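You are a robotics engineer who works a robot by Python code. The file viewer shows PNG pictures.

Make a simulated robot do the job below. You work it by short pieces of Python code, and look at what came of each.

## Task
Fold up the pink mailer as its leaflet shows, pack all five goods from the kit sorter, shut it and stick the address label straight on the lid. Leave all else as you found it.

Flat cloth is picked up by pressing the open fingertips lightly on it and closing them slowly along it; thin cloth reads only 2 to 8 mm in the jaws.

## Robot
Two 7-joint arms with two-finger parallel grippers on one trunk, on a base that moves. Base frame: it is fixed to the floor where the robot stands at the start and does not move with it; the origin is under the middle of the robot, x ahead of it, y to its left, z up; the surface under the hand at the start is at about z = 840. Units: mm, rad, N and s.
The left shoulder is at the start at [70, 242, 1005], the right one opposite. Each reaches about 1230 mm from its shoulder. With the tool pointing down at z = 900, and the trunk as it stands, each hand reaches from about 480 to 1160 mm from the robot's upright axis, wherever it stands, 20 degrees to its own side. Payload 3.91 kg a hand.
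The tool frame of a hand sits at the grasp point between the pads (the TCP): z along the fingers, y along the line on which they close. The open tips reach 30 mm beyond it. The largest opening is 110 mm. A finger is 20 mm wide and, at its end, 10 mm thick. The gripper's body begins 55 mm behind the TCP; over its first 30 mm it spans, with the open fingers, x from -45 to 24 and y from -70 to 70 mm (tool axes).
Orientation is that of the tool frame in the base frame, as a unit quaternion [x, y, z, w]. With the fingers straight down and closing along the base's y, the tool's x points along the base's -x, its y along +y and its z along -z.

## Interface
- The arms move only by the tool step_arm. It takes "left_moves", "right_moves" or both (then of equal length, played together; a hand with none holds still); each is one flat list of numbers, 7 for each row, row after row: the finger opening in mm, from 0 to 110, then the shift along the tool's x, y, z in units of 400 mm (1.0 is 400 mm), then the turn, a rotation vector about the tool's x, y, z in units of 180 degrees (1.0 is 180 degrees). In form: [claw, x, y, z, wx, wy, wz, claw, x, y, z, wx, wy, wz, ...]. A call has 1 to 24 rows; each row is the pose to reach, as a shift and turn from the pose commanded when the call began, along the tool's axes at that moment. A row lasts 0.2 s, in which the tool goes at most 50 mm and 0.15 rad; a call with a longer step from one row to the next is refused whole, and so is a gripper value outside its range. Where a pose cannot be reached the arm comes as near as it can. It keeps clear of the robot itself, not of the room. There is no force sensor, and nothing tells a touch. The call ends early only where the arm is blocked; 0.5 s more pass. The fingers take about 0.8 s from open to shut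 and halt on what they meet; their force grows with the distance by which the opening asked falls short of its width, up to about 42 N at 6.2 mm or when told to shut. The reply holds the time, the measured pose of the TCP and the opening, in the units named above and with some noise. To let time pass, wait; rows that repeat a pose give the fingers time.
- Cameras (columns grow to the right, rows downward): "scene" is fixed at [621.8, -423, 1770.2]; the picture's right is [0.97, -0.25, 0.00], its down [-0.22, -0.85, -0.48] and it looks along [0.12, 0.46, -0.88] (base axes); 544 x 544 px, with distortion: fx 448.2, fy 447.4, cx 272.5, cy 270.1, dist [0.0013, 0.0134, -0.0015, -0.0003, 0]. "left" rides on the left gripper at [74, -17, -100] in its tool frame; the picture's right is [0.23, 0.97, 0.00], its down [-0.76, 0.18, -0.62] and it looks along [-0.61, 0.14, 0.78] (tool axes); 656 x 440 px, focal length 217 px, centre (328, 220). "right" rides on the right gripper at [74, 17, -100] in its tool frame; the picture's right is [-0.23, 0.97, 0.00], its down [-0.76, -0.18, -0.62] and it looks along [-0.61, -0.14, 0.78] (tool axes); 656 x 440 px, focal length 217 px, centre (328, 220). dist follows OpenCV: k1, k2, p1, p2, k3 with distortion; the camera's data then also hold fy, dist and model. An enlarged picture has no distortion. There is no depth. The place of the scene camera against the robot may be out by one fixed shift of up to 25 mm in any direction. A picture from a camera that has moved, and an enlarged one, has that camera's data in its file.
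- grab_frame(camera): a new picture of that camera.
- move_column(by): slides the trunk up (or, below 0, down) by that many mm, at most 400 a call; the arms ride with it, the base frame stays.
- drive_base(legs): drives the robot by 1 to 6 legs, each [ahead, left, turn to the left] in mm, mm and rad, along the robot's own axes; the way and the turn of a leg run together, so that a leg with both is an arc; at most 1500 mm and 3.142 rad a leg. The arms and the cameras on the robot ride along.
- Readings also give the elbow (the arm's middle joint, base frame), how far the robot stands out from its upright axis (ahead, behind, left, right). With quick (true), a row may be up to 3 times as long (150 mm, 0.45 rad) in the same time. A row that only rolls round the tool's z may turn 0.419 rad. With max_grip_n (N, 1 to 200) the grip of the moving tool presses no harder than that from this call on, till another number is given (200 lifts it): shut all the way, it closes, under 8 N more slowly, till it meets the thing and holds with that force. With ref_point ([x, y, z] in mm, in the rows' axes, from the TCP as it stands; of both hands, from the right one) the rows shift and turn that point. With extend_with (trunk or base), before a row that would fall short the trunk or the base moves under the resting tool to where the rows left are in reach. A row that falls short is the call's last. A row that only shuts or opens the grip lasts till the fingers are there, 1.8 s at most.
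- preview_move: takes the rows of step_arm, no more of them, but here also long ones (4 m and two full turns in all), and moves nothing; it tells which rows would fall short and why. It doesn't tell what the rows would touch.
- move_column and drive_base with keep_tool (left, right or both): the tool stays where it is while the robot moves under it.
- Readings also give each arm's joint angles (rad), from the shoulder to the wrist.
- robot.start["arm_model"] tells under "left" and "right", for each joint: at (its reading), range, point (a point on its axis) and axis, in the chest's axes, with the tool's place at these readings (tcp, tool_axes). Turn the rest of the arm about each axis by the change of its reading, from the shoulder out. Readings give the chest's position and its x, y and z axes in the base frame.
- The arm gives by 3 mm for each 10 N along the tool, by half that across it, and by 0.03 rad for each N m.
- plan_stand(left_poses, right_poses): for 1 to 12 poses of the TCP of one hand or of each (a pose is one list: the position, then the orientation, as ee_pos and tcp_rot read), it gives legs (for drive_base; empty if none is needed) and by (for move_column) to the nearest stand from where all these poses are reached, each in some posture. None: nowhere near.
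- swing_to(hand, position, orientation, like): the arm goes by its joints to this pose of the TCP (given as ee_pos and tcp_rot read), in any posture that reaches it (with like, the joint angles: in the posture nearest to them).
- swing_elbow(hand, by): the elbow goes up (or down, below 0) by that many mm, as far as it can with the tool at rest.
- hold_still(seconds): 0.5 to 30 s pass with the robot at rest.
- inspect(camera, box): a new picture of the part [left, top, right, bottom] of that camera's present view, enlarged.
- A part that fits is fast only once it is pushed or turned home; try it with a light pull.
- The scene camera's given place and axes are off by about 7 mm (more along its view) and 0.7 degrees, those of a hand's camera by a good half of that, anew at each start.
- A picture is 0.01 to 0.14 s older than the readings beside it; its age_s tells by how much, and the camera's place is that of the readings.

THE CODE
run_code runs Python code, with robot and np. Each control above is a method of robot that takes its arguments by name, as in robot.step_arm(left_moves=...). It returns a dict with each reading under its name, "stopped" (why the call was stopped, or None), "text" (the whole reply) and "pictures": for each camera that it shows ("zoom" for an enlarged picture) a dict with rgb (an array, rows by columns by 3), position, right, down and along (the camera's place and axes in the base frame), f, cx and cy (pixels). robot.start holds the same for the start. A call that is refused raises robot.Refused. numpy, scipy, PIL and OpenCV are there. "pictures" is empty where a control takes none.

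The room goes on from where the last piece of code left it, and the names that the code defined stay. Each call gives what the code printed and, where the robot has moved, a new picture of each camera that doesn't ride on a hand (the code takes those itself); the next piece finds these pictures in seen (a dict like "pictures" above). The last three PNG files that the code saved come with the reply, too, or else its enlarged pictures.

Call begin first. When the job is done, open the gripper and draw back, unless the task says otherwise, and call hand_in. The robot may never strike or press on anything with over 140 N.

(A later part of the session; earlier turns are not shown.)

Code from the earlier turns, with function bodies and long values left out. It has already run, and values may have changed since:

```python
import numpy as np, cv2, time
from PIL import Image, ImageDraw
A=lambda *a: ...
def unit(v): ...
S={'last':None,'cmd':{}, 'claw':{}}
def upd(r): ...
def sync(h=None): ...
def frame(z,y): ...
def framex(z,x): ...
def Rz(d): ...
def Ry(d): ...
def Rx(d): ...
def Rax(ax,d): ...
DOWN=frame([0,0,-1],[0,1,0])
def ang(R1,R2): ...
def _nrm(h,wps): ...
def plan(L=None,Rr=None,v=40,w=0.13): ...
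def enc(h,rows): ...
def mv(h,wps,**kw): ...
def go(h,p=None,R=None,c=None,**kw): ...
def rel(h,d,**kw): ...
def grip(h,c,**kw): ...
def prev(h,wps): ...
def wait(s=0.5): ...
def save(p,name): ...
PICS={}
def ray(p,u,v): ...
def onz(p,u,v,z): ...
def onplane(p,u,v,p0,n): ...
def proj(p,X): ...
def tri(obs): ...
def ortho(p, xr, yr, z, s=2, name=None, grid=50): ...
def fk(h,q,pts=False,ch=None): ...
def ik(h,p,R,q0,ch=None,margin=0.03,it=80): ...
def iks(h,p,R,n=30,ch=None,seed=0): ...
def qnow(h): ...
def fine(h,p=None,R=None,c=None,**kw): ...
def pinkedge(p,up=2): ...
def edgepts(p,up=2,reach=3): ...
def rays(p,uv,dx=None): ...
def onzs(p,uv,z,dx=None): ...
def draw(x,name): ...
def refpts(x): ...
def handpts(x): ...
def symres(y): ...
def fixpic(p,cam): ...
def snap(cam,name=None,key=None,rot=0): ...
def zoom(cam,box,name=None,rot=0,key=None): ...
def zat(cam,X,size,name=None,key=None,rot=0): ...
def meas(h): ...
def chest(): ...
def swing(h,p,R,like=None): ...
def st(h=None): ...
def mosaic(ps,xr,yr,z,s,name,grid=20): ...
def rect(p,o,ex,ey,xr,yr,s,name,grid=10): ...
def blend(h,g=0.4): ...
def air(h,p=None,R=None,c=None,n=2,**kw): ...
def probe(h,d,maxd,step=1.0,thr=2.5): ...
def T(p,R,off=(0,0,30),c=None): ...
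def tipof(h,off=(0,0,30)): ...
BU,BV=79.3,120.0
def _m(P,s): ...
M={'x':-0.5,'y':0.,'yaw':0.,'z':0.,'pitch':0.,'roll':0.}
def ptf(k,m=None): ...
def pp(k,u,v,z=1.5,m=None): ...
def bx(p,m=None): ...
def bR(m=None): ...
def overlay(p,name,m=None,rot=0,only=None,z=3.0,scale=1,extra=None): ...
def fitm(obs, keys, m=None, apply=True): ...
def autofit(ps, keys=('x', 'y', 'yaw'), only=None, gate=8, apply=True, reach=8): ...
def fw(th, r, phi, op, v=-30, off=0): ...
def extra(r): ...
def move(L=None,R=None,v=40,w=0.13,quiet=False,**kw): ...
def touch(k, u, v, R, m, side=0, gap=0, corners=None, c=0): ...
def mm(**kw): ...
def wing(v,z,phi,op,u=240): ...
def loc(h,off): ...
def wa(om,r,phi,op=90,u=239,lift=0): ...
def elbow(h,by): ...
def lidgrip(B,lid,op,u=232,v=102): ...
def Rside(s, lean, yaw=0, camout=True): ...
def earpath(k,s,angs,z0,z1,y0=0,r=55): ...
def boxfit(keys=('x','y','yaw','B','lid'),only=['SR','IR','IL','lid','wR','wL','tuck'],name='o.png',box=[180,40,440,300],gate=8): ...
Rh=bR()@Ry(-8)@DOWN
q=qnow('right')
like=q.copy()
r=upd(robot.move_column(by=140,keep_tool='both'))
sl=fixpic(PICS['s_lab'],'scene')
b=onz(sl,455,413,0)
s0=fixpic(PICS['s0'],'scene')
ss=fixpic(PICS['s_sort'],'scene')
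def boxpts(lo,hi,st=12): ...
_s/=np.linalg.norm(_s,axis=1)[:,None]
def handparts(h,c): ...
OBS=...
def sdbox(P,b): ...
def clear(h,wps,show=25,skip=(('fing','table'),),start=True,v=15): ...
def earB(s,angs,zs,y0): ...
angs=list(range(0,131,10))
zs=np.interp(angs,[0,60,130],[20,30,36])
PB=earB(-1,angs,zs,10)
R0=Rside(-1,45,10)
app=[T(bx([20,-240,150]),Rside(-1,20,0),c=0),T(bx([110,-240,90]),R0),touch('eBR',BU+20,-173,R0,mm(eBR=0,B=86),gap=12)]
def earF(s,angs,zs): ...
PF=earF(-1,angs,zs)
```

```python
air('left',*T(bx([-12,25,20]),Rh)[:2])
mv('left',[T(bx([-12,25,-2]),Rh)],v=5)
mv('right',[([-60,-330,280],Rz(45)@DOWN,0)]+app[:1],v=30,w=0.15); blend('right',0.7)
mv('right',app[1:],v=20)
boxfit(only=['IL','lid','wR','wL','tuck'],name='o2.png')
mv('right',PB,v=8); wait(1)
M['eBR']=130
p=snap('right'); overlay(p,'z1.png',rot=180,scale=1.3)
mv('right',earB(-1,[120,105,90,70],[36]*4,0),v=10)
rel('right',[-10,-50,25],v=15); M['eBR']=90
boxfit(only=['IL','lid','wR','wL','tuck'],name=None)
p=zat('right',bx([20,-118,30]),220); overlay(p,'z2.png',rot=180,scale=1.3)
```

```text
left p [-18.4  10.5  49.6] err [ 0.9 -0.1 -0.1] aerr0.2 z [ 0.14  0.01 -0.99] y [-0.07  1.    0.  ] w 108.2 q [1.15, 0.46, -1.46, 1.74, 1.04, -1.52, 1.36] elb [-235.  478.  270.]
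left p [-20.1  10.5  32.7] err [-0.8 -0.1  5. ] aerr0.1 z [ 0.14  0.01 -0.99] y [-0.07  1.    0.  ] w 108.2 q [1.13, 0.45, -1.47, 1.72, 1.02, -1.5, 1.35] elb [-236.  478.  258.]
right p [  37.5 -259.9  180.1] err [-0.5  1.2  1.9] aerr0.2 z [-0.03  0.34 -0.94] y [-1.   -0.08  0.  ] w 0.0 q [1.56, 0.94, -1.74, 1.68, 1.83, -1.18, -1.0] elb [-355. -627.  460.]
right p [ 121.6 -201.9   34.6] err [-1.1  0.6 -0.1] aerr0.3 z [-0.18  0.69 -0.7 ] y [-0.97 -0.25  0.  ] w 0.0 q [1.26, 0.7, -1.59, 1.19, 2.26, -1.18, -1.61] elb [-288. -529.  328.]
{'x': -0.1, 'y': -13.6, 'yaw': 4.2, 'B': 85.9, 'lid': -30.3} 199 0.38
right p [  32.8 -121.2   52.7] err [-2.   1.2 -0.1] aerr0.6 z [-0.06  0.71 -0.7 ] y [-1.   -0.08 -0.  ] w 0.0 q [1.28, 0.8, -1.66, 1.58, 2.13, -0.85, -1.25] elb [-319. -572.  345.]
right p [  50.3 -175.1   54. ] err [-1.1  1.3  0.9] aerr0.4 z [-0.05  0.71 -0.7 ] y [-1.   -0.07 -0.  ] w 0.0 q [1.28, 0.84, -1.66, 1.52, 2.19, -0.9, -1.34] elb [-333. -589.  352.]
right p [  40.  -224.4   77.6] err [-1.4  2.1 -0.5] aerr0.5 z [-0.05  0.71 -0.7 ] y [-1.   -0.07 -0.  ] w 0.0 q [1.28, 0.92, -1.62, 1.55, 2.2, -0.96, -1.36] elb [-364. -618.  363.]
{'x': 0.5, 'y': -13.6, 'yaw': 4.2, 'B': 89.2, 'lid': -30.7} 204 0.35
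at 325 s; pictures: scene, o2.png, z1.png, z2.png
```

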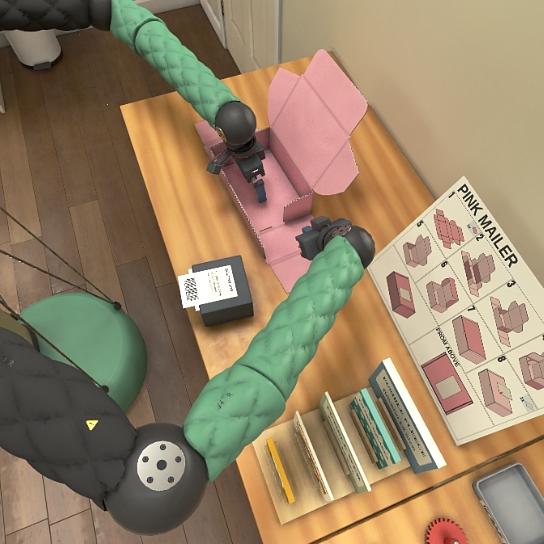

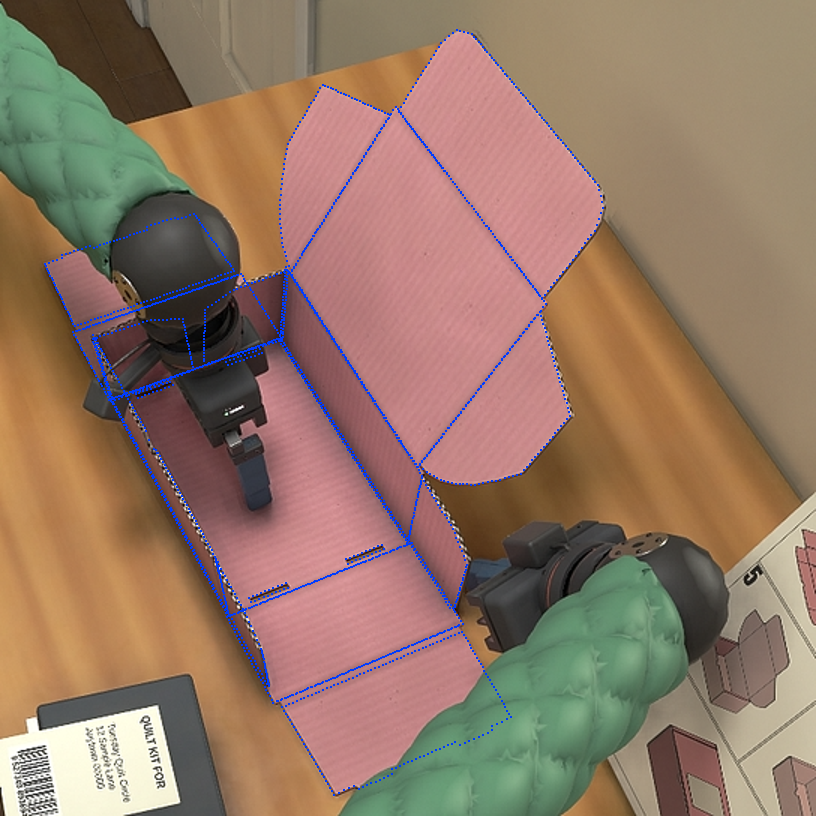

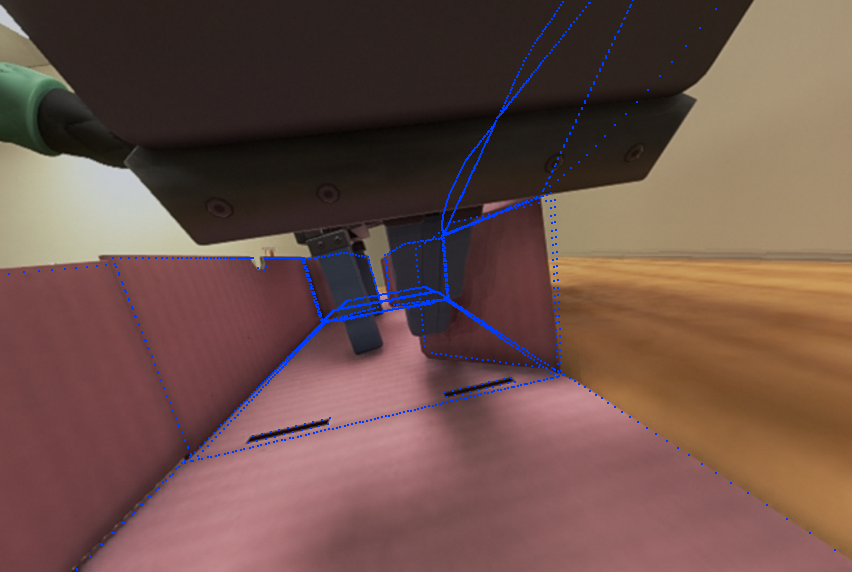

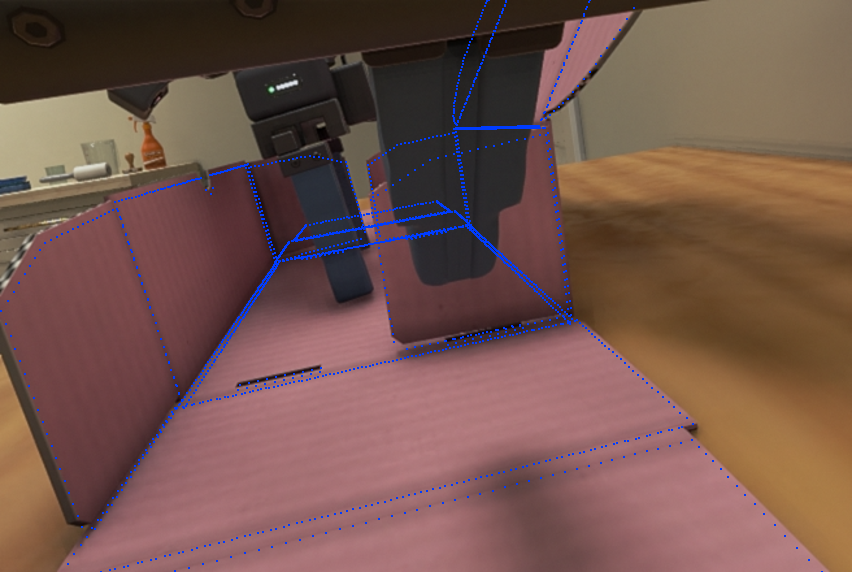

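```python
def earF(s,angs,zs,gap=0):
    out=[]; k='eF'+'RL'[s>0]
    for a,z in zip(angs,zs):
        m=mm(**{k:a,'F':88}); n=-ptf(k,m)[0][:,2]; n[2]=0; n=unit(n)
        R=Rax(np.cross([0,0,1],n),np.interp(a,[0,50,90],[14,20,30]))@bR()@Rz(-90*s)@DOWN
        out.append(touch(k,-BU-z,173*s,R,m,gap=gap))
    return out
zs=np.interp(angs,[0,60,130],[32,36,40]); PF=earF(-1,angs,zs)
g=earF(-1,[0],[32],12)[0]
app=[T(bx([0,-200,120]),Rside(-1,20,0)),(g[0]+A(-8,0,80),g[1]),g]
clear('right',app+PF)
mv('right',app,v=20)
mv('right',PF,v=8); wait(1)
M['eFR']=130
p=snap('right'); overlay(p,'z1.png',rot=180,scale=1.3)
mv('right',earF(-1,[120,105,90,70],[40]*4),v=10)
mv('right',[T(bx([0,-215,70]),Rside(-1,45,0))],v=15); M['eFR']=91
boxfit(only=['IL','lid','wR','wL','tuck'])
p=zat('right',bx([0,-118,30]),240); overlay(p,'z2.png',rot=180,scale=1.3)
```

```text
clear {('fing', 'disp'): (14, 19), ('body', 'disp'): (17, 23), ('body', 'label'): (19, 21)} of 34
right p [ -99.  -193.3   59.5] err [-1.7  0.9  0.3] aerr0.4 z [ 0.24  0.02 -0.97] y [-0.97 -0.07 -0.24] w 0.0 q [1.56, 0.9, -2.01, 2.09, 1.08, -1.09, -0.32] elb [-347. -616.  446.]
right p [ -12.7 -118.2   62.5] err [-1.4  0.2  1. ] aerr0.4 z [-0.35  0.36 -0.86] y [-0.94 -0.14  0.33] w 0.0 q [1.46, 0.7, -1.85, 1.59, 2.03, -1.2, -0.94] elb [-272. -531.  410.]
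right p [ -31.7 -174.7   65.1] err [-0.5  0.4  0.5] aerr0.4 z [ 0.12  0.41 -0.9 ] y [-0.99 -0.04 -0.15] w 0.0 q [1.51, 0.91, -1.92, 1.88, 1.58, -0.78, -0.75] elb [-349. -620.  430.]
right p [  17.  -249.    91.6] err [-0.8  0.2  0.4] aerr0.2 z [-0.05  0.71 -0.71] y [-1.   -0.08 -0.  ] w 0.0 q [1.34, 0.98, -1.67, 1.61, 2.23, -0.96, -1.37] elb [-386. -638.  384.]
{'x': 0.9, 'y': -13.7, 'yaw': 4.4, 'B': 89.3, 'lid': -30.7} 210 0.33
at 339 s; pictures: scene, z1.png, o.png, z2.png
```

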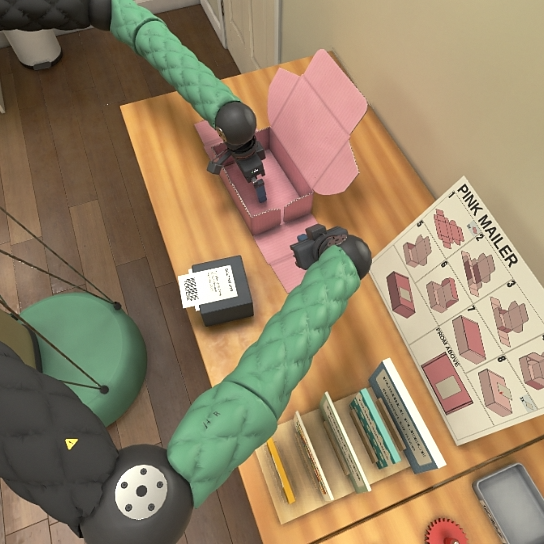

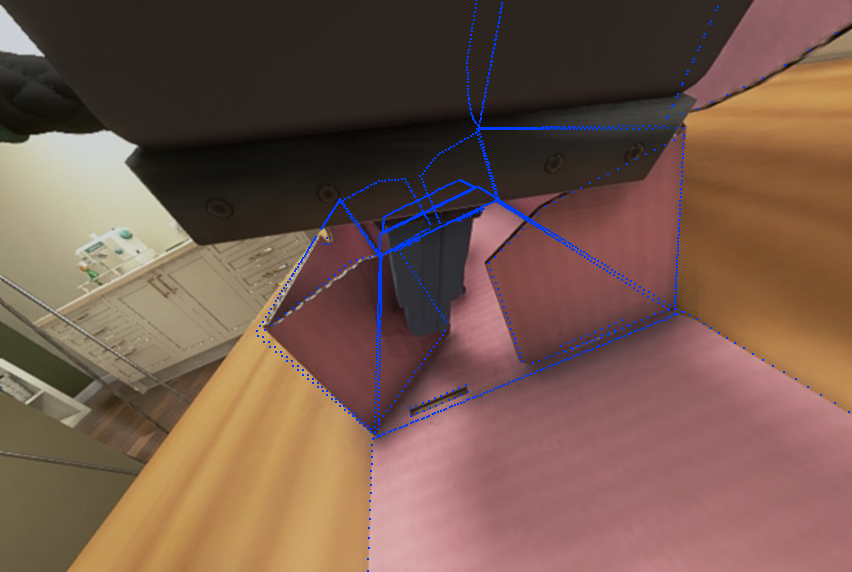

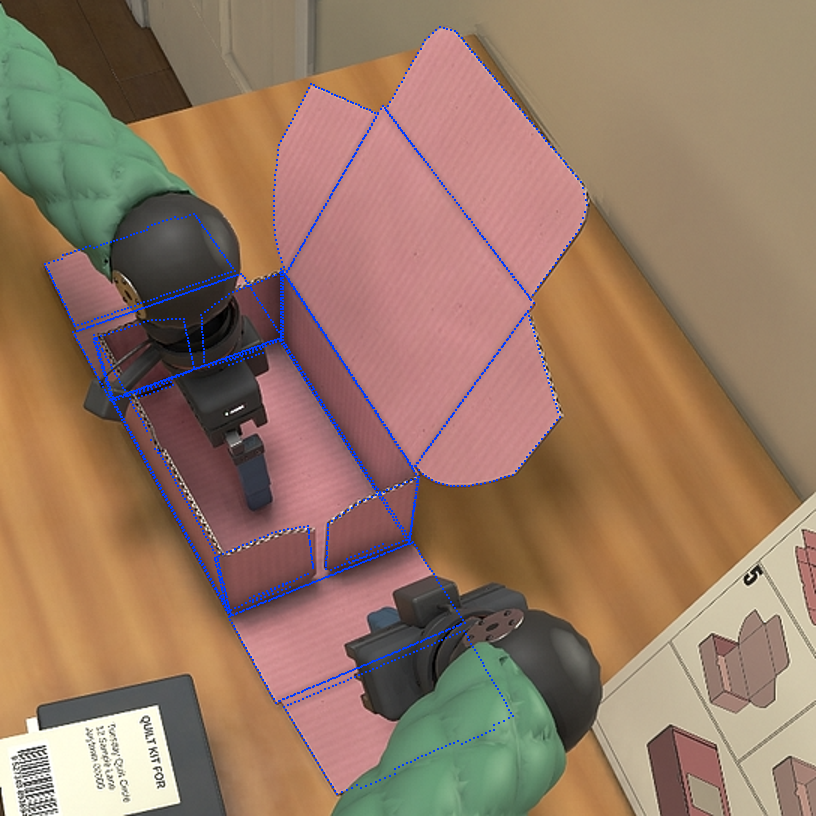

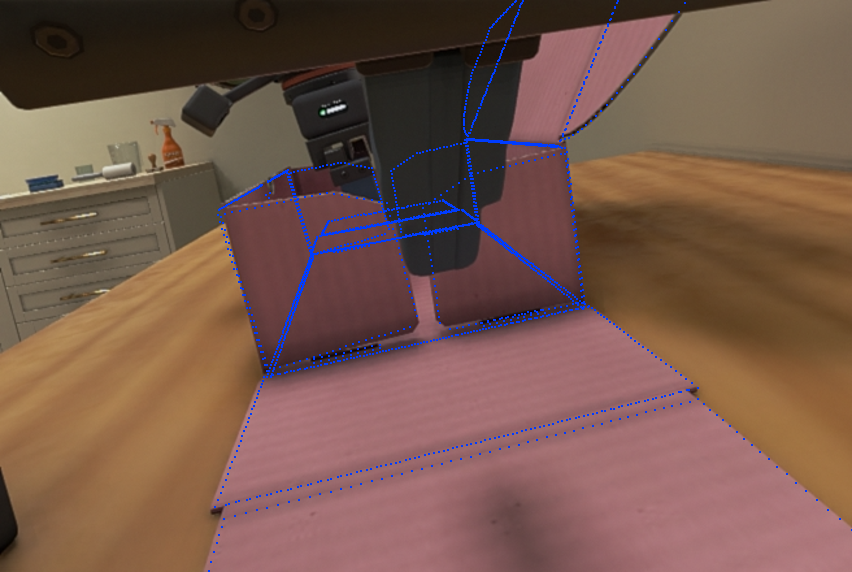

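```python
M.update(F=87)
RhL=bR()@Rx(-6)@Rz(-90)@DOWN
mv('left',[T(bx([-12,25,25]),Rh),T(bx([-5,25,110]),bR()@DOWN,c=90),T(bx([0,72,110]),RhL)],v=25,w=0.15)
air('left',*T(bx([0,72,20]),RhL)[:2])
mv('left',[T(bx([0,72,-2]),RhL)],v=5)
def sedge(s,v,z,phi,op,u=0): return T(bx([u,s*v,z]),bR()@Rx(-phi*s)@DOWN,(0,s*op/2,30),op)
app=[T(bx([0,-250,110]),Rside(-1,10,0)),sedge(-1,298,100,3,70),sedge(-1,298,10,3,70)]
clear('right',app)
mv('right',app,v=25,w=0.15); air('right')
boxfit(only=['IL','IR','SR','lid','wR','wL','tuck'],name=None)
mv('right',[sedge(-1,297,-2,3,70)],v=4); print(loc('right',(0,-35,30)))
def press_edge(h,f,v0,v1,off):
    w0=S['last'][h+'_gripper_width']
    for v in np.arange(v0,v1,-1.3):
        mv(h,[f(v)],v=4,quiet=True); w=S['last'][h+'_gripper_width']; print(round(v,1),loc(h,off),w)
        if w>w0+0.35: break
    return v
vc=press_edge('right',lambda v:sedge(-1,v,-2,3,70),293,283,(0,-35,30))
def sarc(s,om,r,phi,op=70,dz=-2):
    t=np.radians(om); return sedge(s,207+r*np.cos(t),1.5+r*np.sin(t)+dz,phi,op)
r0=vc-207-0.5
mv('right',[sarc(-1,5,r0,3),sarc(-1,11,r0,3)],v=8)
p=snap('right'); overlay(p,'z1.png',rot=180,scale=1.3)
```

```text
left p [ -5.6  61.3 141.2] err [-0.8  0.   1.4] aerr0.4 z [ 0.01 -0.1  -0.99] y [1.   0.08 0.01] w 89.7 q [1.3, 0.58, -1.46, 1.78, 1.36, -1.48, -0.3] elb [-236.  537.  341.]
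left p [-4.2 61.9 49. ] err [ 0.6  0.6 -0.8] aerr0.4 z [ 0.01 -0.1  -0.99] y [1.   0.08 0.01] w 89.7 q [1.21, 0.56, -1.5, 1.71, 1.27, -1.38, -0.33] elb [-244.  529.  301.]
left p [-4.6 62.8 33.9] err [0.2 1.5 6.1] aerr0.1 z [ 0.01 -0.1  -0.99] y [ 1.    0.08 -0.  ] w 89.5 q [1.19, 0.55, -1.51, 1.69, 1.26, -1.37, -0.34] elb [-243.  523.  289.]
clear {} of 29
right p [  19.9 -276.5   40.8] err [-1.1  1.  -1. ] aerr0.5 z [-0.01  0.06 -1.  ] y [-0.07  1.    0.06] w 69.9 q [1.57, 0.84, -2.01, 1.67, 1.56, -1.08, 0.73] elb [-321. -593.  458.]
right p [  20.1 -277.6   41.9] err [-0.9 -0.   0.1] aerr0.3 z [ 0.    0.05 -1.  ] y [-0.08  1.    0.05] w 69.9 q [1.57, 0.84, -2.02, 1.67, 1.55, -1.09, 0.74] elb [-319. -593.  459.]
{'x': 1.1, 'y': -14.0, 'yaw': 4.3, 'B': 89.3, 'lid': -30.6} 220 0.32
right p [  21.  -275.1   31.1] err [-0.1  1.7  1.3] aerr0.3 z [-0.    0.05 -1.  ] y [-0.07  1.    0.05] w 69.8 q [1.56, 0.83, -2.02, 1.66, 1.54, -1.08, 0.74] elb [-321. -590.  451.]
[   0.1 -295.5   -0.5]
293.0 [  -1.2 -293.1   -0. ] 70.5
right p [  21.  -269.8   46.9] err [ 0.4  1.  -0.7] aerr0.1 z [-0.    0.05 -1.  ] y [-0.08  1.    0.05] w 70.0 q [1.57, 0.84, -2.0, 1.68, 1.56, -1.1, 0.74] elb [-320. -591.  458.]
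at 356 s; pictures: scene, z1.png
```

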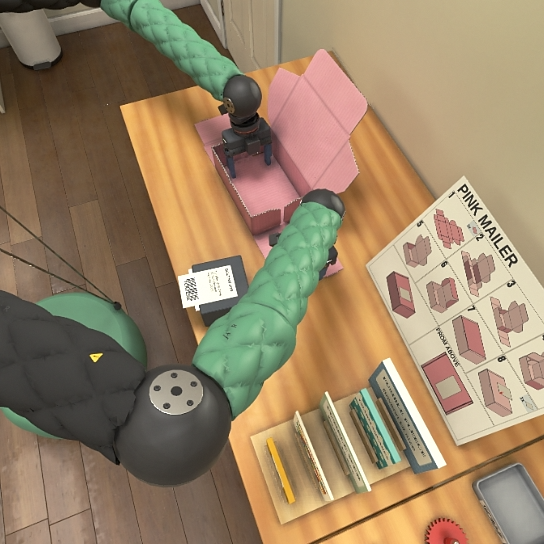

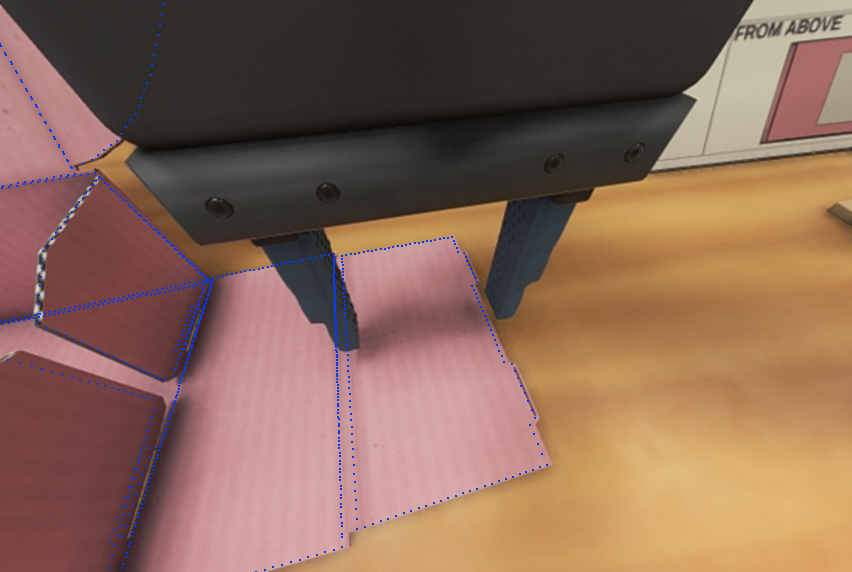

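```python
mv('right',[sedge(-1,297,12,3,70),sedge(-1,296,-1.5,3,70)],v=6)
for v in [292,289.5,287.5]:
    mv('right',[sedge(-1,v,-1.5,3,70)],v=3,quiet=True); print(v,loc('right',(0,-35,30)),S['last']['right_gripper_width'])
r0=80
mv('right',[sarc(-1,5,r0,3),sarc(-1,11,r0,3)],v=8); print(loc('right',(0,-35,30)))
p=snap('right'); overlay(p,'z1.png',rot=180,scale=1.3)
```

```text
right p [  21.2 -276.2   31. ] err [ 0.3 -0.4  0.7] aerr0.2 z [-0.01  0.05 -1.  ] y [-0.07  1.    0.05] w 70.1 q [1.54, 0.83, -2.01, 1.66, 1.55, -1.08, 0.74] elb [-317. -589.  452.]
292 [   0.5 -292.3    0.4] 70.1
289.5 [   0.4 -292.     0.5] 70.6
287.5 [   0.5 -292.4    0.7] 71.1
right p [  20.4 -269.    46.3] err [ 0.2 -3.6 -0.3] aerr0.7 z [-0.01  0.04 -1.  ] y [-0.07  1.    0.04] w 71.1 q [1.56, 0.83, -2.0, 1.67, 1.54, -1.1, 0.76] elb [-318. -588.  457.]
[  -0.2 -289.6   14.9]
at 360 s; pictures: scene, z1.png
```

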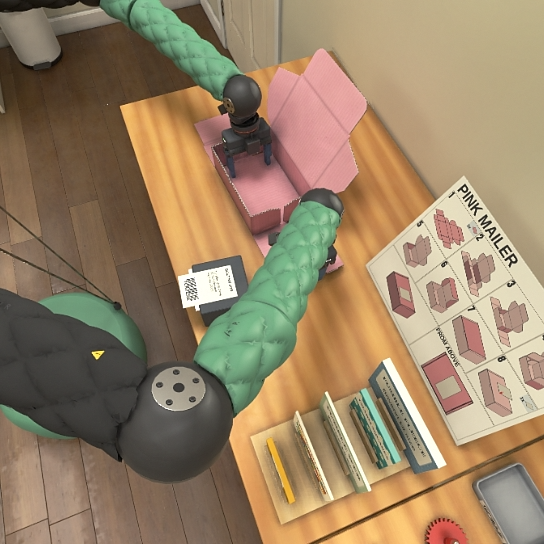

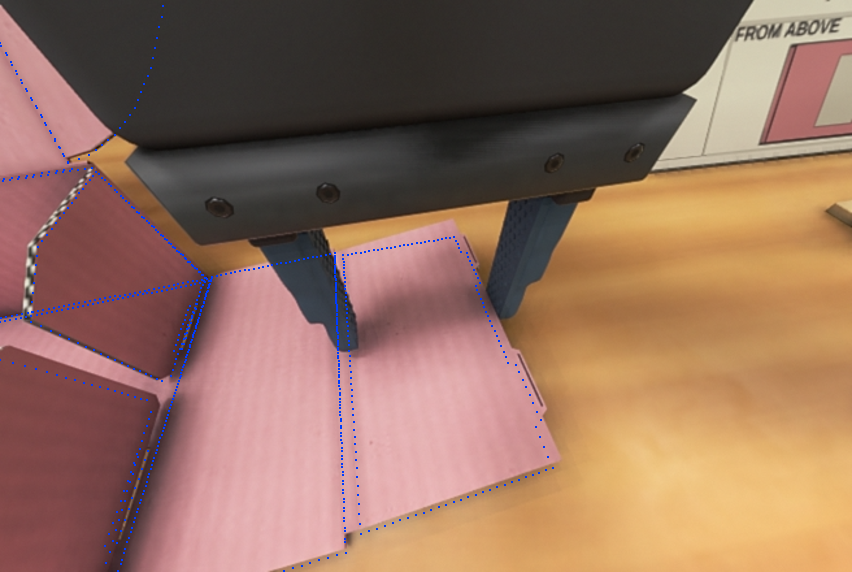

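```python
def sm(s,Sg,gam,**kw):
    n='RL'[s>0]; return mm(**{'S'+n:Sg,'sp'+n:gam/2,'I'+n:gam/2},**kw)
def forkS(s,Sg,gam,d,op,gap=0.5):
    Rk,t=ptf('I'+'RL'[s>0],sm(s,Sg,gam))
    return T(Rk@A(0,s*(210+d),-gap)+t,Rk@Rx(-90*s)@DOWN,(0,s*op/2,30),op)
P=[sarc(-1,16,81,8),sarc(-1,22,81,18),sarc(-1,28,81,30),sarc(-1,33,80,42),sarc(-1,36,77,50),forkS(-1,0,38,55,60),forkS(-1,8,36,52,30),forkS(-1,20,30,50,10)]
P2=[forkS(-1,a,np.interp(a,[20,60,88],[30,15,8]),50,8) for a in [30,40,50,60,70,80,86]]
clear('right',P+P2)
mv('right',P,v=8,w=0.08)
M.update(SR=20,spR=15,IR=15)
p=snap('right'); overlay(p,'z2.png',rot=180,scale=1.3)
mv('right',P2,v=10,w=0.08)
M.update(SR=86,spR=4,IR=4)
p=snap('right'); overlay(p,'z1.png',rot=180,scale=1.3)
boxfit(only=['IL','lid','wR','wL','tuck'])
```

```text
clear {} of 31
right p [  20.3 -266.2   96.1] err [ 0.1  0.  -0.8] aerr0.2 z [-0.05  0.64 -0.76] y [-0.06  0.76  0.65] w 10.8 q [1.37, 0.98, -1.72, 1.6, 2.16, -0.97, 0.24] elb [-382. -639.  404.]
right p [  11.3 -131.6  171. ] err [ 1.3 -0.4  0.1] aerr0.2 z [ 0.   -0.08 -1.  ] y [-0.07  0.99 -0.08] w 9.1 q [1.75, 0.65, -2.01, 1.78, 1.6, -1.29, 1.02] elb [-258. -508.  538.]
{'x': 1.5, 'y': -11.7, 'yaw': 4.6, 'B': 90.1, 'lid': -31.8} 192 0.37
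at 370 s; pictures: scene, z2.png, z1.png, o.png
```

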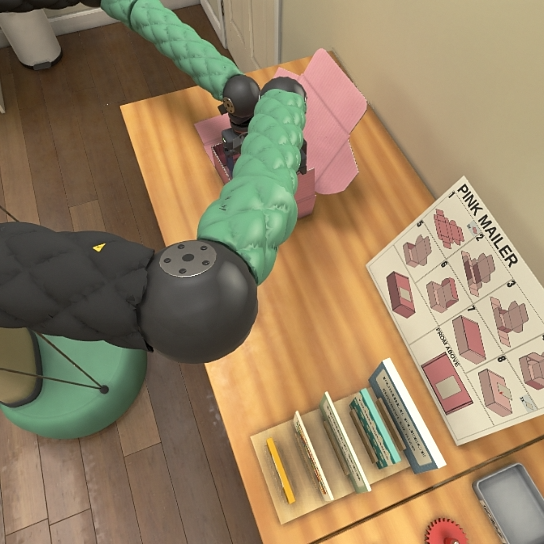

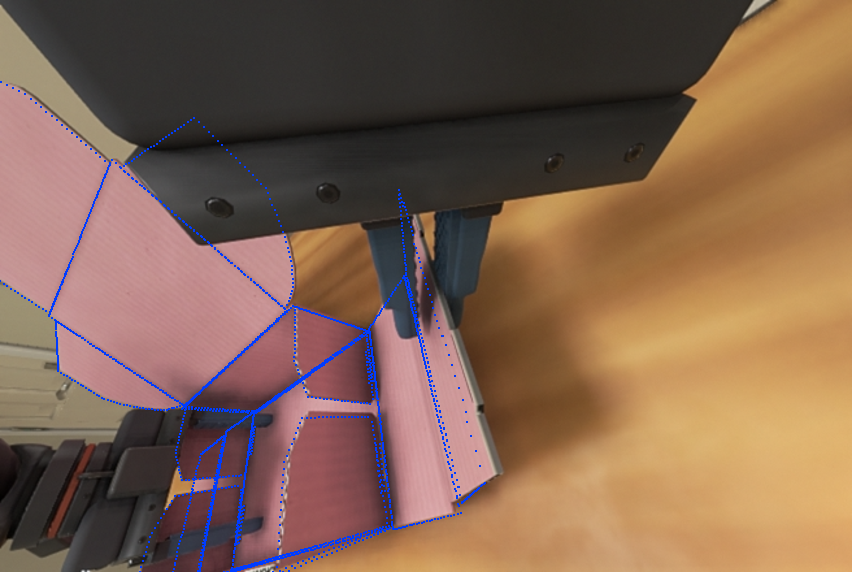

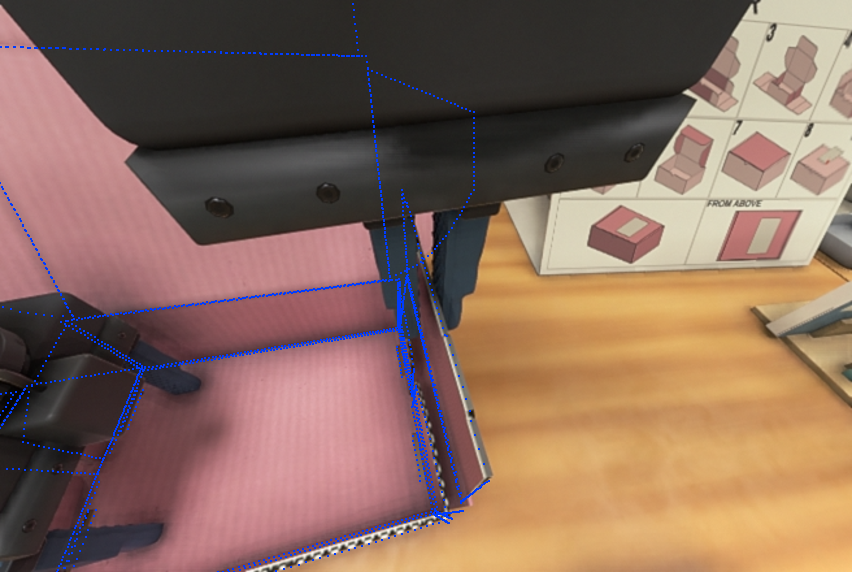

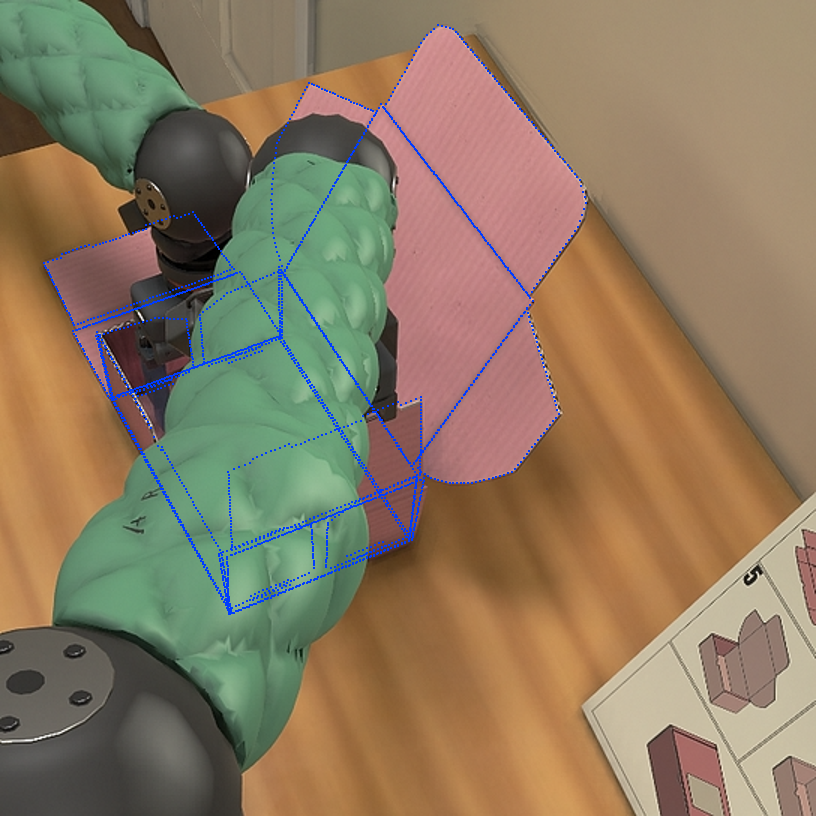

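```python
mv('right',[forkS(-1,75,8,50,10),forkS(-1,62,8,50,14),forkS(-1,55,6,50,40,gap=15),forkS(-1,55,6,100,40,gap=15)],v=12,w=0.1)
wait(1)
M.update(SR=58,spR=3,IR=3)
p=snap('right',key='b'); overlay(p,'z1.png',rot=180,scale=1.3)
boxfit(only=['IL','lid','wR','wL','tuck'])
```

```text
right p [  19.1 -241.8  190.9] err [-0.9  0.5  0.1] aerr0.3 z [-0.04  0.48 -0.88] y [-0.07  0.87  0.48] w 40.0 q [1.6, 0.96, -1.8, 1.72, 1.99, -1.08, 0.51] elb [-369. -635.  469.]
{'x': 1.1, 'y': -12.8, 'yaw': 4.4, 'B': 89.3, 'lid': -30.5} 188 0.28
at 374 s; pictures: scene, z1.png, o.png
```

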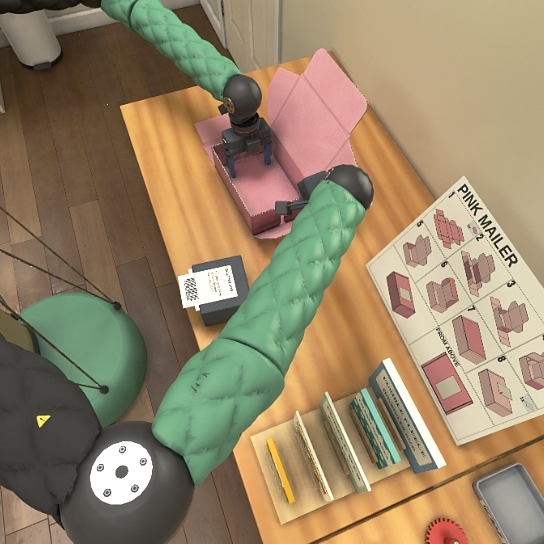

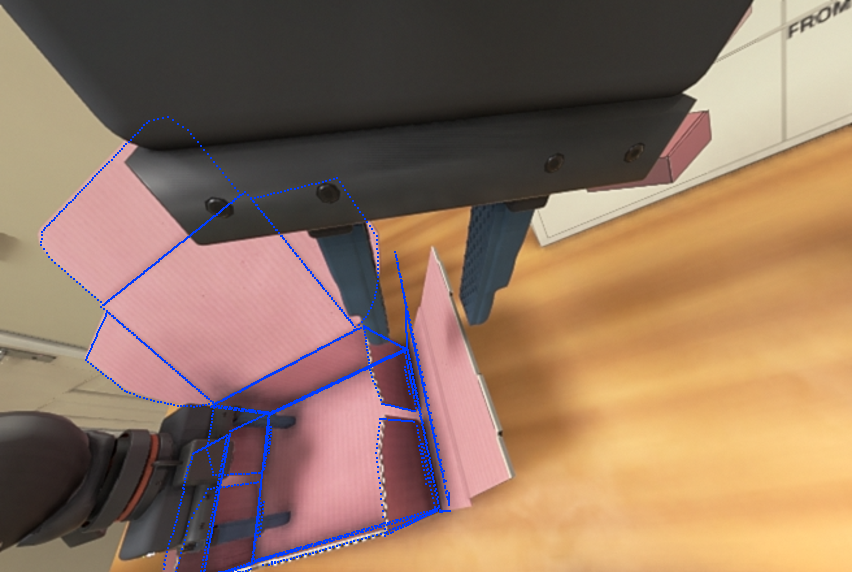

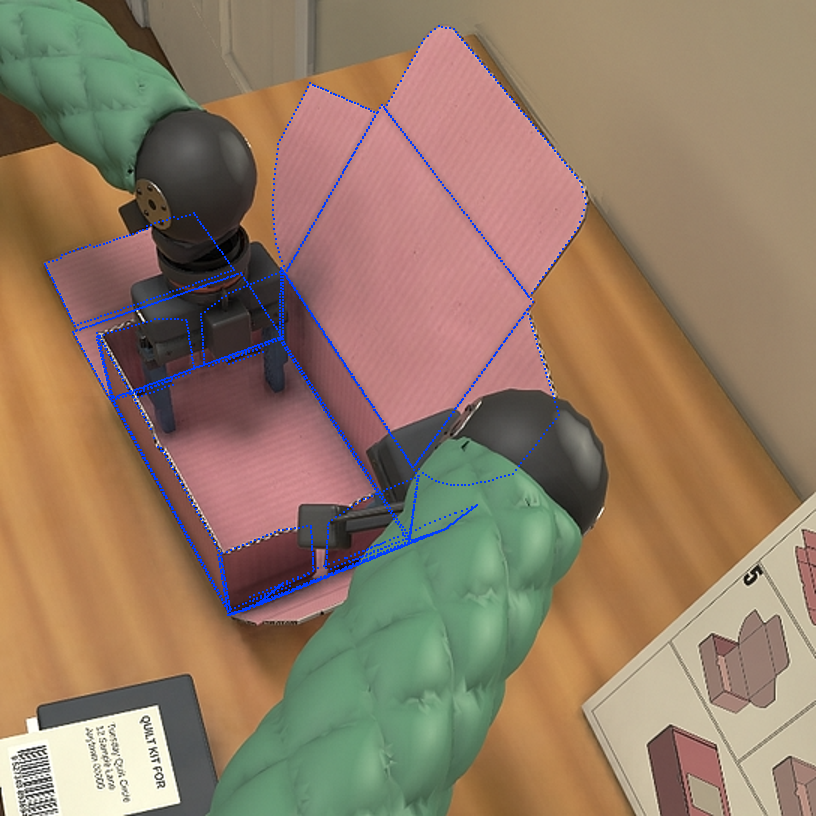

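```python
def strad(s,Sg,gam,d,lean,w=None,gap=0,u=0,aout=-2.0):
    R=bR()@Rx(-lean*s)@DOWN; k='I'+'RL'[s>0]; m=sm(s,Sg,gam)
    def f(w): return touch(k,u,s*(210+d),R,m,gap=gap,corners=[A(a,-s*(w/2+b),29.5) for a in (-10,10) for b in (0,10)],c=w)
    if w is None:
        p=f(20)[0]; pin=bR().T@(p+R@A(0,-s*10,29.5)-bx([0,0,0])); w=(BV-s*pin[1]-aout)/np.cos(np.radians(lean))
    return f(w)
def stage(s):
    a=[strad(s,50,8,50,70,60,gap=18),strad(s,55,9,50,70,60),strad(s,65,10,50,70,60),strad(s,77,12,50,68,60),strad(s,88,18,50,65,60),strad(s,90,30,48,60,62),strad(s,90,45,46,54,64),strad(s,90,60,45,48,66)]
    b=[strad(s,90,g,d,l) for g,d,l in [(75,45,42),(90,45,38),(105,45,33),(120,46,27),(135,48,20),(150,52,12)]]
    return a,b
a,b=stage(-1)
pre=[T(bx([0,-290,160]),bR()@Rx(50)@DOWN,c=60),(a[0][0]+bR()@A(0,-35,5),a[0][1],60)]
clear('right',pre+a+b); print([round(x[2],1) for x in b])
mv('right',pre+a[:1],v=20); blend('right',0.5)
mv('right',a[1:]+b[:2],v=8,w=0.08)
M.update(SR=90,spR=45,IR=45)
p=snap('right'); overlay(p,'z1.png',rot=180,scale=1.3)
mv('right',b[2:],v=8,w=0.08)
M.update(SR=90,spR=75,IR=75)
p=snap('right'); overlay(p,'z2.png',rot=180,scale=1.3)
p=zat('left',bx([0,-100,30]),200); overlay(p,'z3.png',rot=180,scale=1.3)
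```

```text
clear {('wrist', 'sorter'): (-3, 12)} of 42
[np.float64(65.5), np.float64(65.0), np.float64(60.3), np.float64(53.6), np.float64(45.3), np.float64(35.9)]
right p [  21.5 -273.1   74. ] err [ 0.2  0.9 -1.3] aerr0.3 z [-0.08  0.94 -0.35] y [-0.03  0.34  0.94] w 60.3 q [0.95, 0.95, -1.25, 1.43, 2.53, -1.14, -0.12] elb [-424. -628.  281.]
right p [  11.4 -128.7   94.5] err [ 1.5 -1.6  0. ] aerr0.4 z [-0.05  0.62 -0.79] y [-0.06  0.78  0.62] w 65.1 q [1.28, 0.84, -1.59, 1.7, 1.92, -0.93, 0.55] elb [-336. -592.  365.]
right p [   8.  -122.8   69.7] err [-1.6  0.3  1.8] aerr0.1 z [-0.02  0.21 -0.98] y [-0.07  0.98  0.21] w 34.0 q [1.44, 0.73, -1.79, 1.72, 1.56, -1.12, 0.88] elb [-284. -546.  408.]
at 385 s; pictures: scene, z1.png, z2.png, z3.png
```

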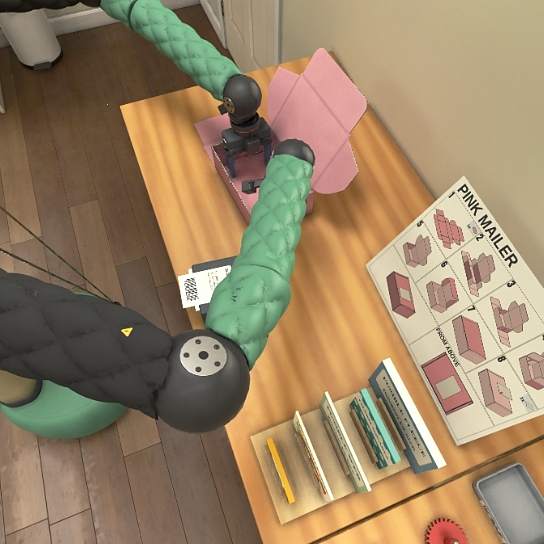

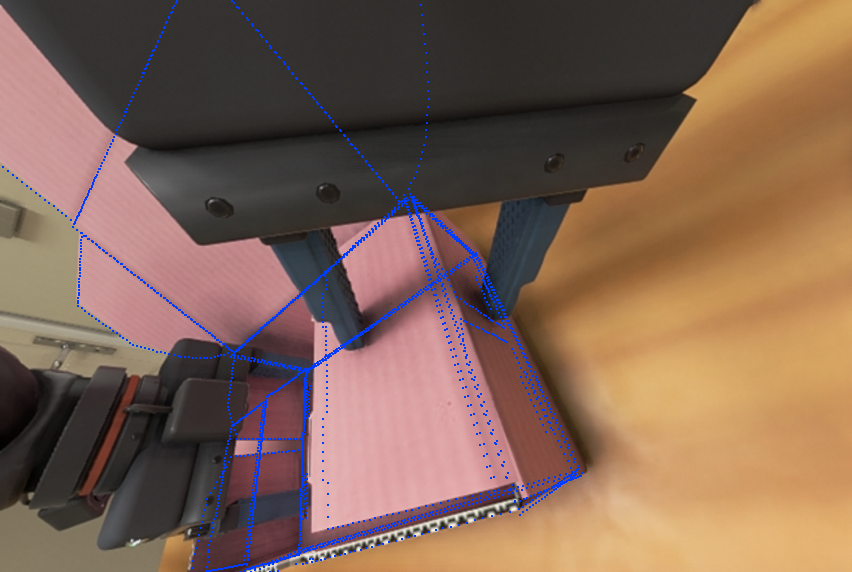

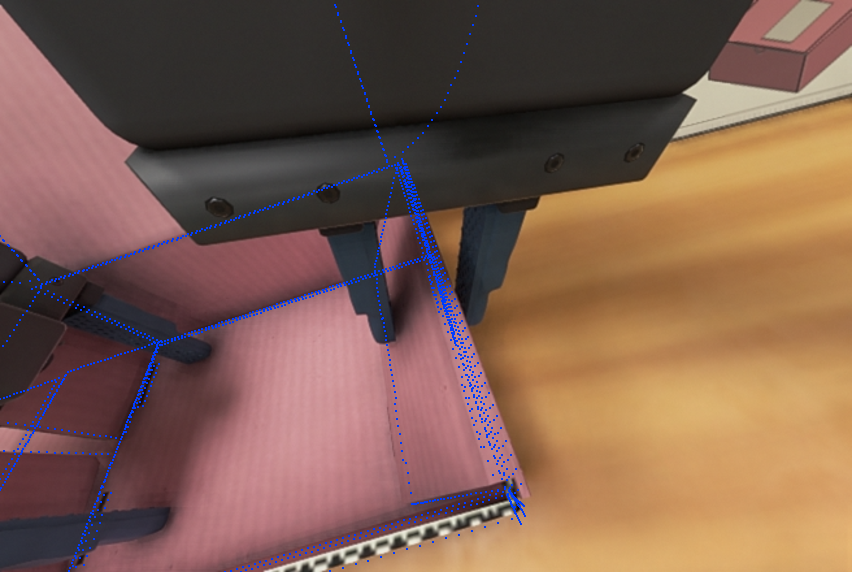

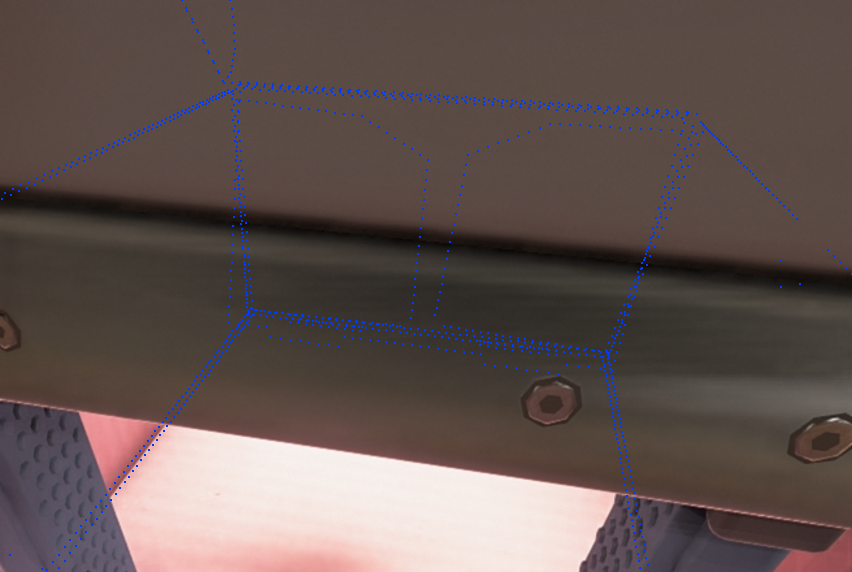

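```python
def diffbox(box,key,name):
    p=zoom('scene',box); a=p['rgb'].astype(int); b=PICS[key]['rgb'].astype(int)
    Image.fromarray(np.concatenate([a,np.clip(np.abs(a-b)*3,0,255)],1).astype(np.uint8)).save(name)
diffbox([240,340,460,544],'s_sort','d.png')
c=[strad(-1,90,g,d,l) for g,d,l in [(158,55,8),(165,57,4),(171,58,2),(176,58,0)]]
for x in c: mv('right',[x],v=4,w=0.05)
M.update(SR=90,spR=88,IR=88)
p=zat('right',bx([-20,-114,20]),160); overlay(p,'z1.png',rot=180,scale=1.3,only=['base'])
x=T(bx([0,-117,27]),bR()@DOWN,c=6); mv('right',[x,x],v=3)
p=zat('right',bx([-20,-114,20]),160); overlay(p,'z2.png',rot=180,scale=1.3,only=['base'])
```

```text
right p [   8.9 -122.6   64.5] err [-0.8  1.1  1.2] aerr0.2 z [-0.01  0.14 -0.99] y [-0.08  0.99  0.14] w 30.6 q [1.47, 0.71, -1.83, 1.72, 1.52, -1.14, 0.92] elb [-274. -535.  416.]
right p [   9.5 -123.4   62.4] err [-0.3  1.1  2.2] aerr0.5 z [-0.01  0.08 -1.  ] y [-0.08  0.99  0.08] w 25.1 q [1.48, 0.69, -1.85, 1.72, 1.49, -1.18, 0.95] elb [-269. -530.  418.]
right p [   9.7 -125.6   62.3] err [-0.2  0.6  4.2] aerr1.3 z [-0.    0.06 -1.  ] y [-0.08  1.    0.06] w 22.7 q [1.48, 0.68, -1.85, 1.72, 1.48, -1.2, 0.96] elb [-267. -527.  420.]
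right p [   8.6 -125.    64.2] err [-1.4  2.7  6.7] aerr1.9 z [-0.01  0.03 -1.  ] y [-0.08  1.    0.03] w 22.8 q [1.49, 0.67, -1.86, 1.72, 1.47, -1.22, 0.97] elb [-264. -523.  424.]
right p [   9.3 -124.4   64. ] err [-0.8  5.1  7. ] aerr1.6 z [-0.    0.03 -1.  ] y [-0.08  1.    0.03] w 22.6 q [1.49, 0.68, -1.86, 1.71, 1.47, -1.22, 0.97] elb [-264. -523.  424.]
at 388 s; pictures: scene, d.png, z1.png, z2.png
```

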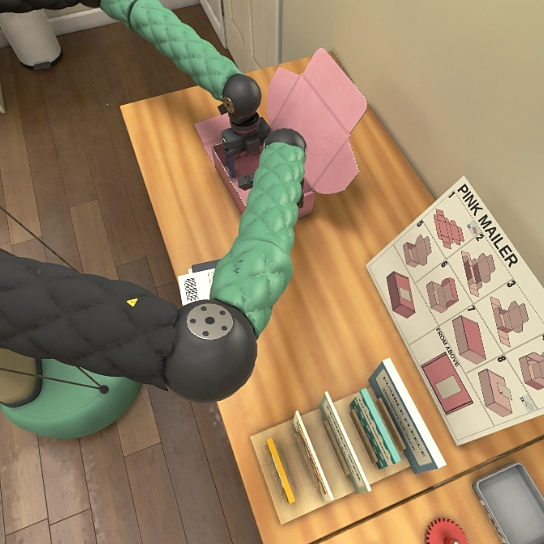

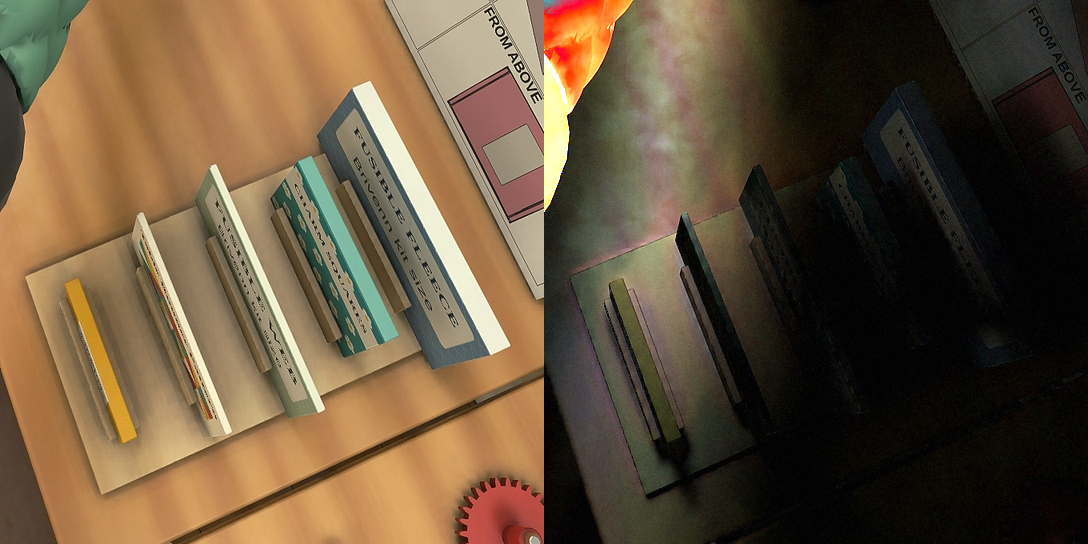

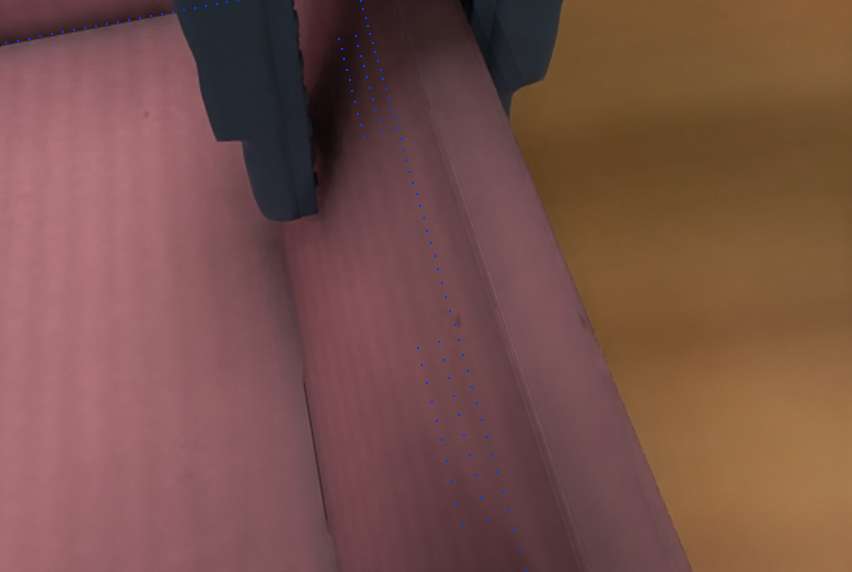

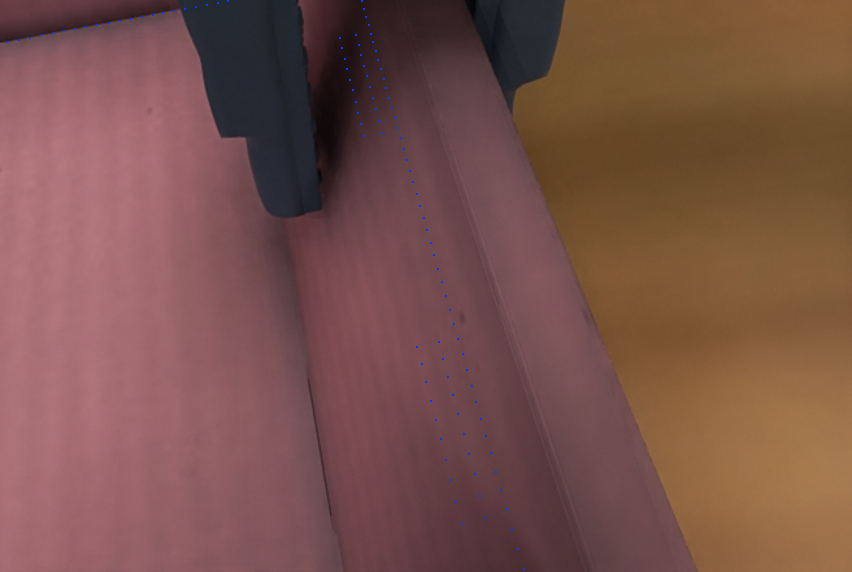

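```python
def chk(h,wps,lim=3,**kw):
    d=clear(h,wps,**kw)
    if d<lim: raise RuntimeError('too close')
S['claw']['right']=23
x=T(bx([0,-108,33]),bR()@DOWN,c=30); mv('right',[x,x],v=4); st('left')
p=zat('right',bx([-20,-114,20]),160); overlay(p,'z1.png',rot=180,scale=1.3,only=['base'])
def sq(s,w,z,aout=-1.5): return T(bx([0,s*(BV-aout-w/2),z]),bR()@DOWN,c=w)
for w,z in [(26,32),(22,34),(18,36),(14,38)]:
    mv('right',[sq(-1,w,z)],v=4)
p=zat('right',bx([-20,-114,20]),160); overlay(p,'z2.png',rot=180,scale=1.3,only=['base'])
```

```text
right p [   9.5 -120.9   64.4] err [ 0.  -0.4  1.4] aerr0.3 z [ 0.  0. -1.] y [-0.07  1.    0.  ] w 30.2 q [1.49, 0.66, -1.86, 1.72, 1.45, -1.24, 1.0] elb [-257. -515.  426.]
left p [-4.4 63.  31.9] err [0.4 1.8 4.1] aerr0.3 z [ 0.01 -0.1  -0.99] y [ 1.    0.08 -0.  ] w 89.4 q [1.19, 0.55, -1.52, 1.69, 1.26, -1.36, -0.33] elb [-245.  523.  294.]
right p [   8.7 -121.7   64.4] err [-0.8 -0.7  2.4] aerr0.3 z [-0.  0. -1.] y [-0.07  1.    0.  ] w 25.0 q [1.51, 0.66, -1.88, 1.72, 1.46, -1.23, 1.0] elb [-260. -517.  429.]
right p [   8.3 -122.5   65.4] err [-1.4  0.5  1.4] aerr0.7 z [-0.01  0.01 -1.  ] y [-0.08  1.    0.01] w 23.3 q [1.51, 0.67, -1.88, 1.72, 1.46, -1.23, 0.99] elb [-260. -519.  427.]
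right p [   9.5 -123.6   66.5] err [-0.2  1.4  0.5] aerr0.8 z [ 0.    0.01 -1.  ] y [-0.08  1.    0.01] w 20.7 q [1.51, 0.67, -1.88, 1.72, 1.47, -1.23, 0.98] elb [-262. -522.  430.]
right p [   9.  -126.7   67.7] err [-1.   0.2 -0.3] aerr0.8 z [ 0.    0.01 -1.  ] y [-0.08  1.    0.01] w 17.3 q [1.51, 0.67, -1.87, 1.73, 1.47, -1.23, 0.98] elb [-261. -523.  432.]
at 393 s; pictures: scene, z1.png, z2.png
```

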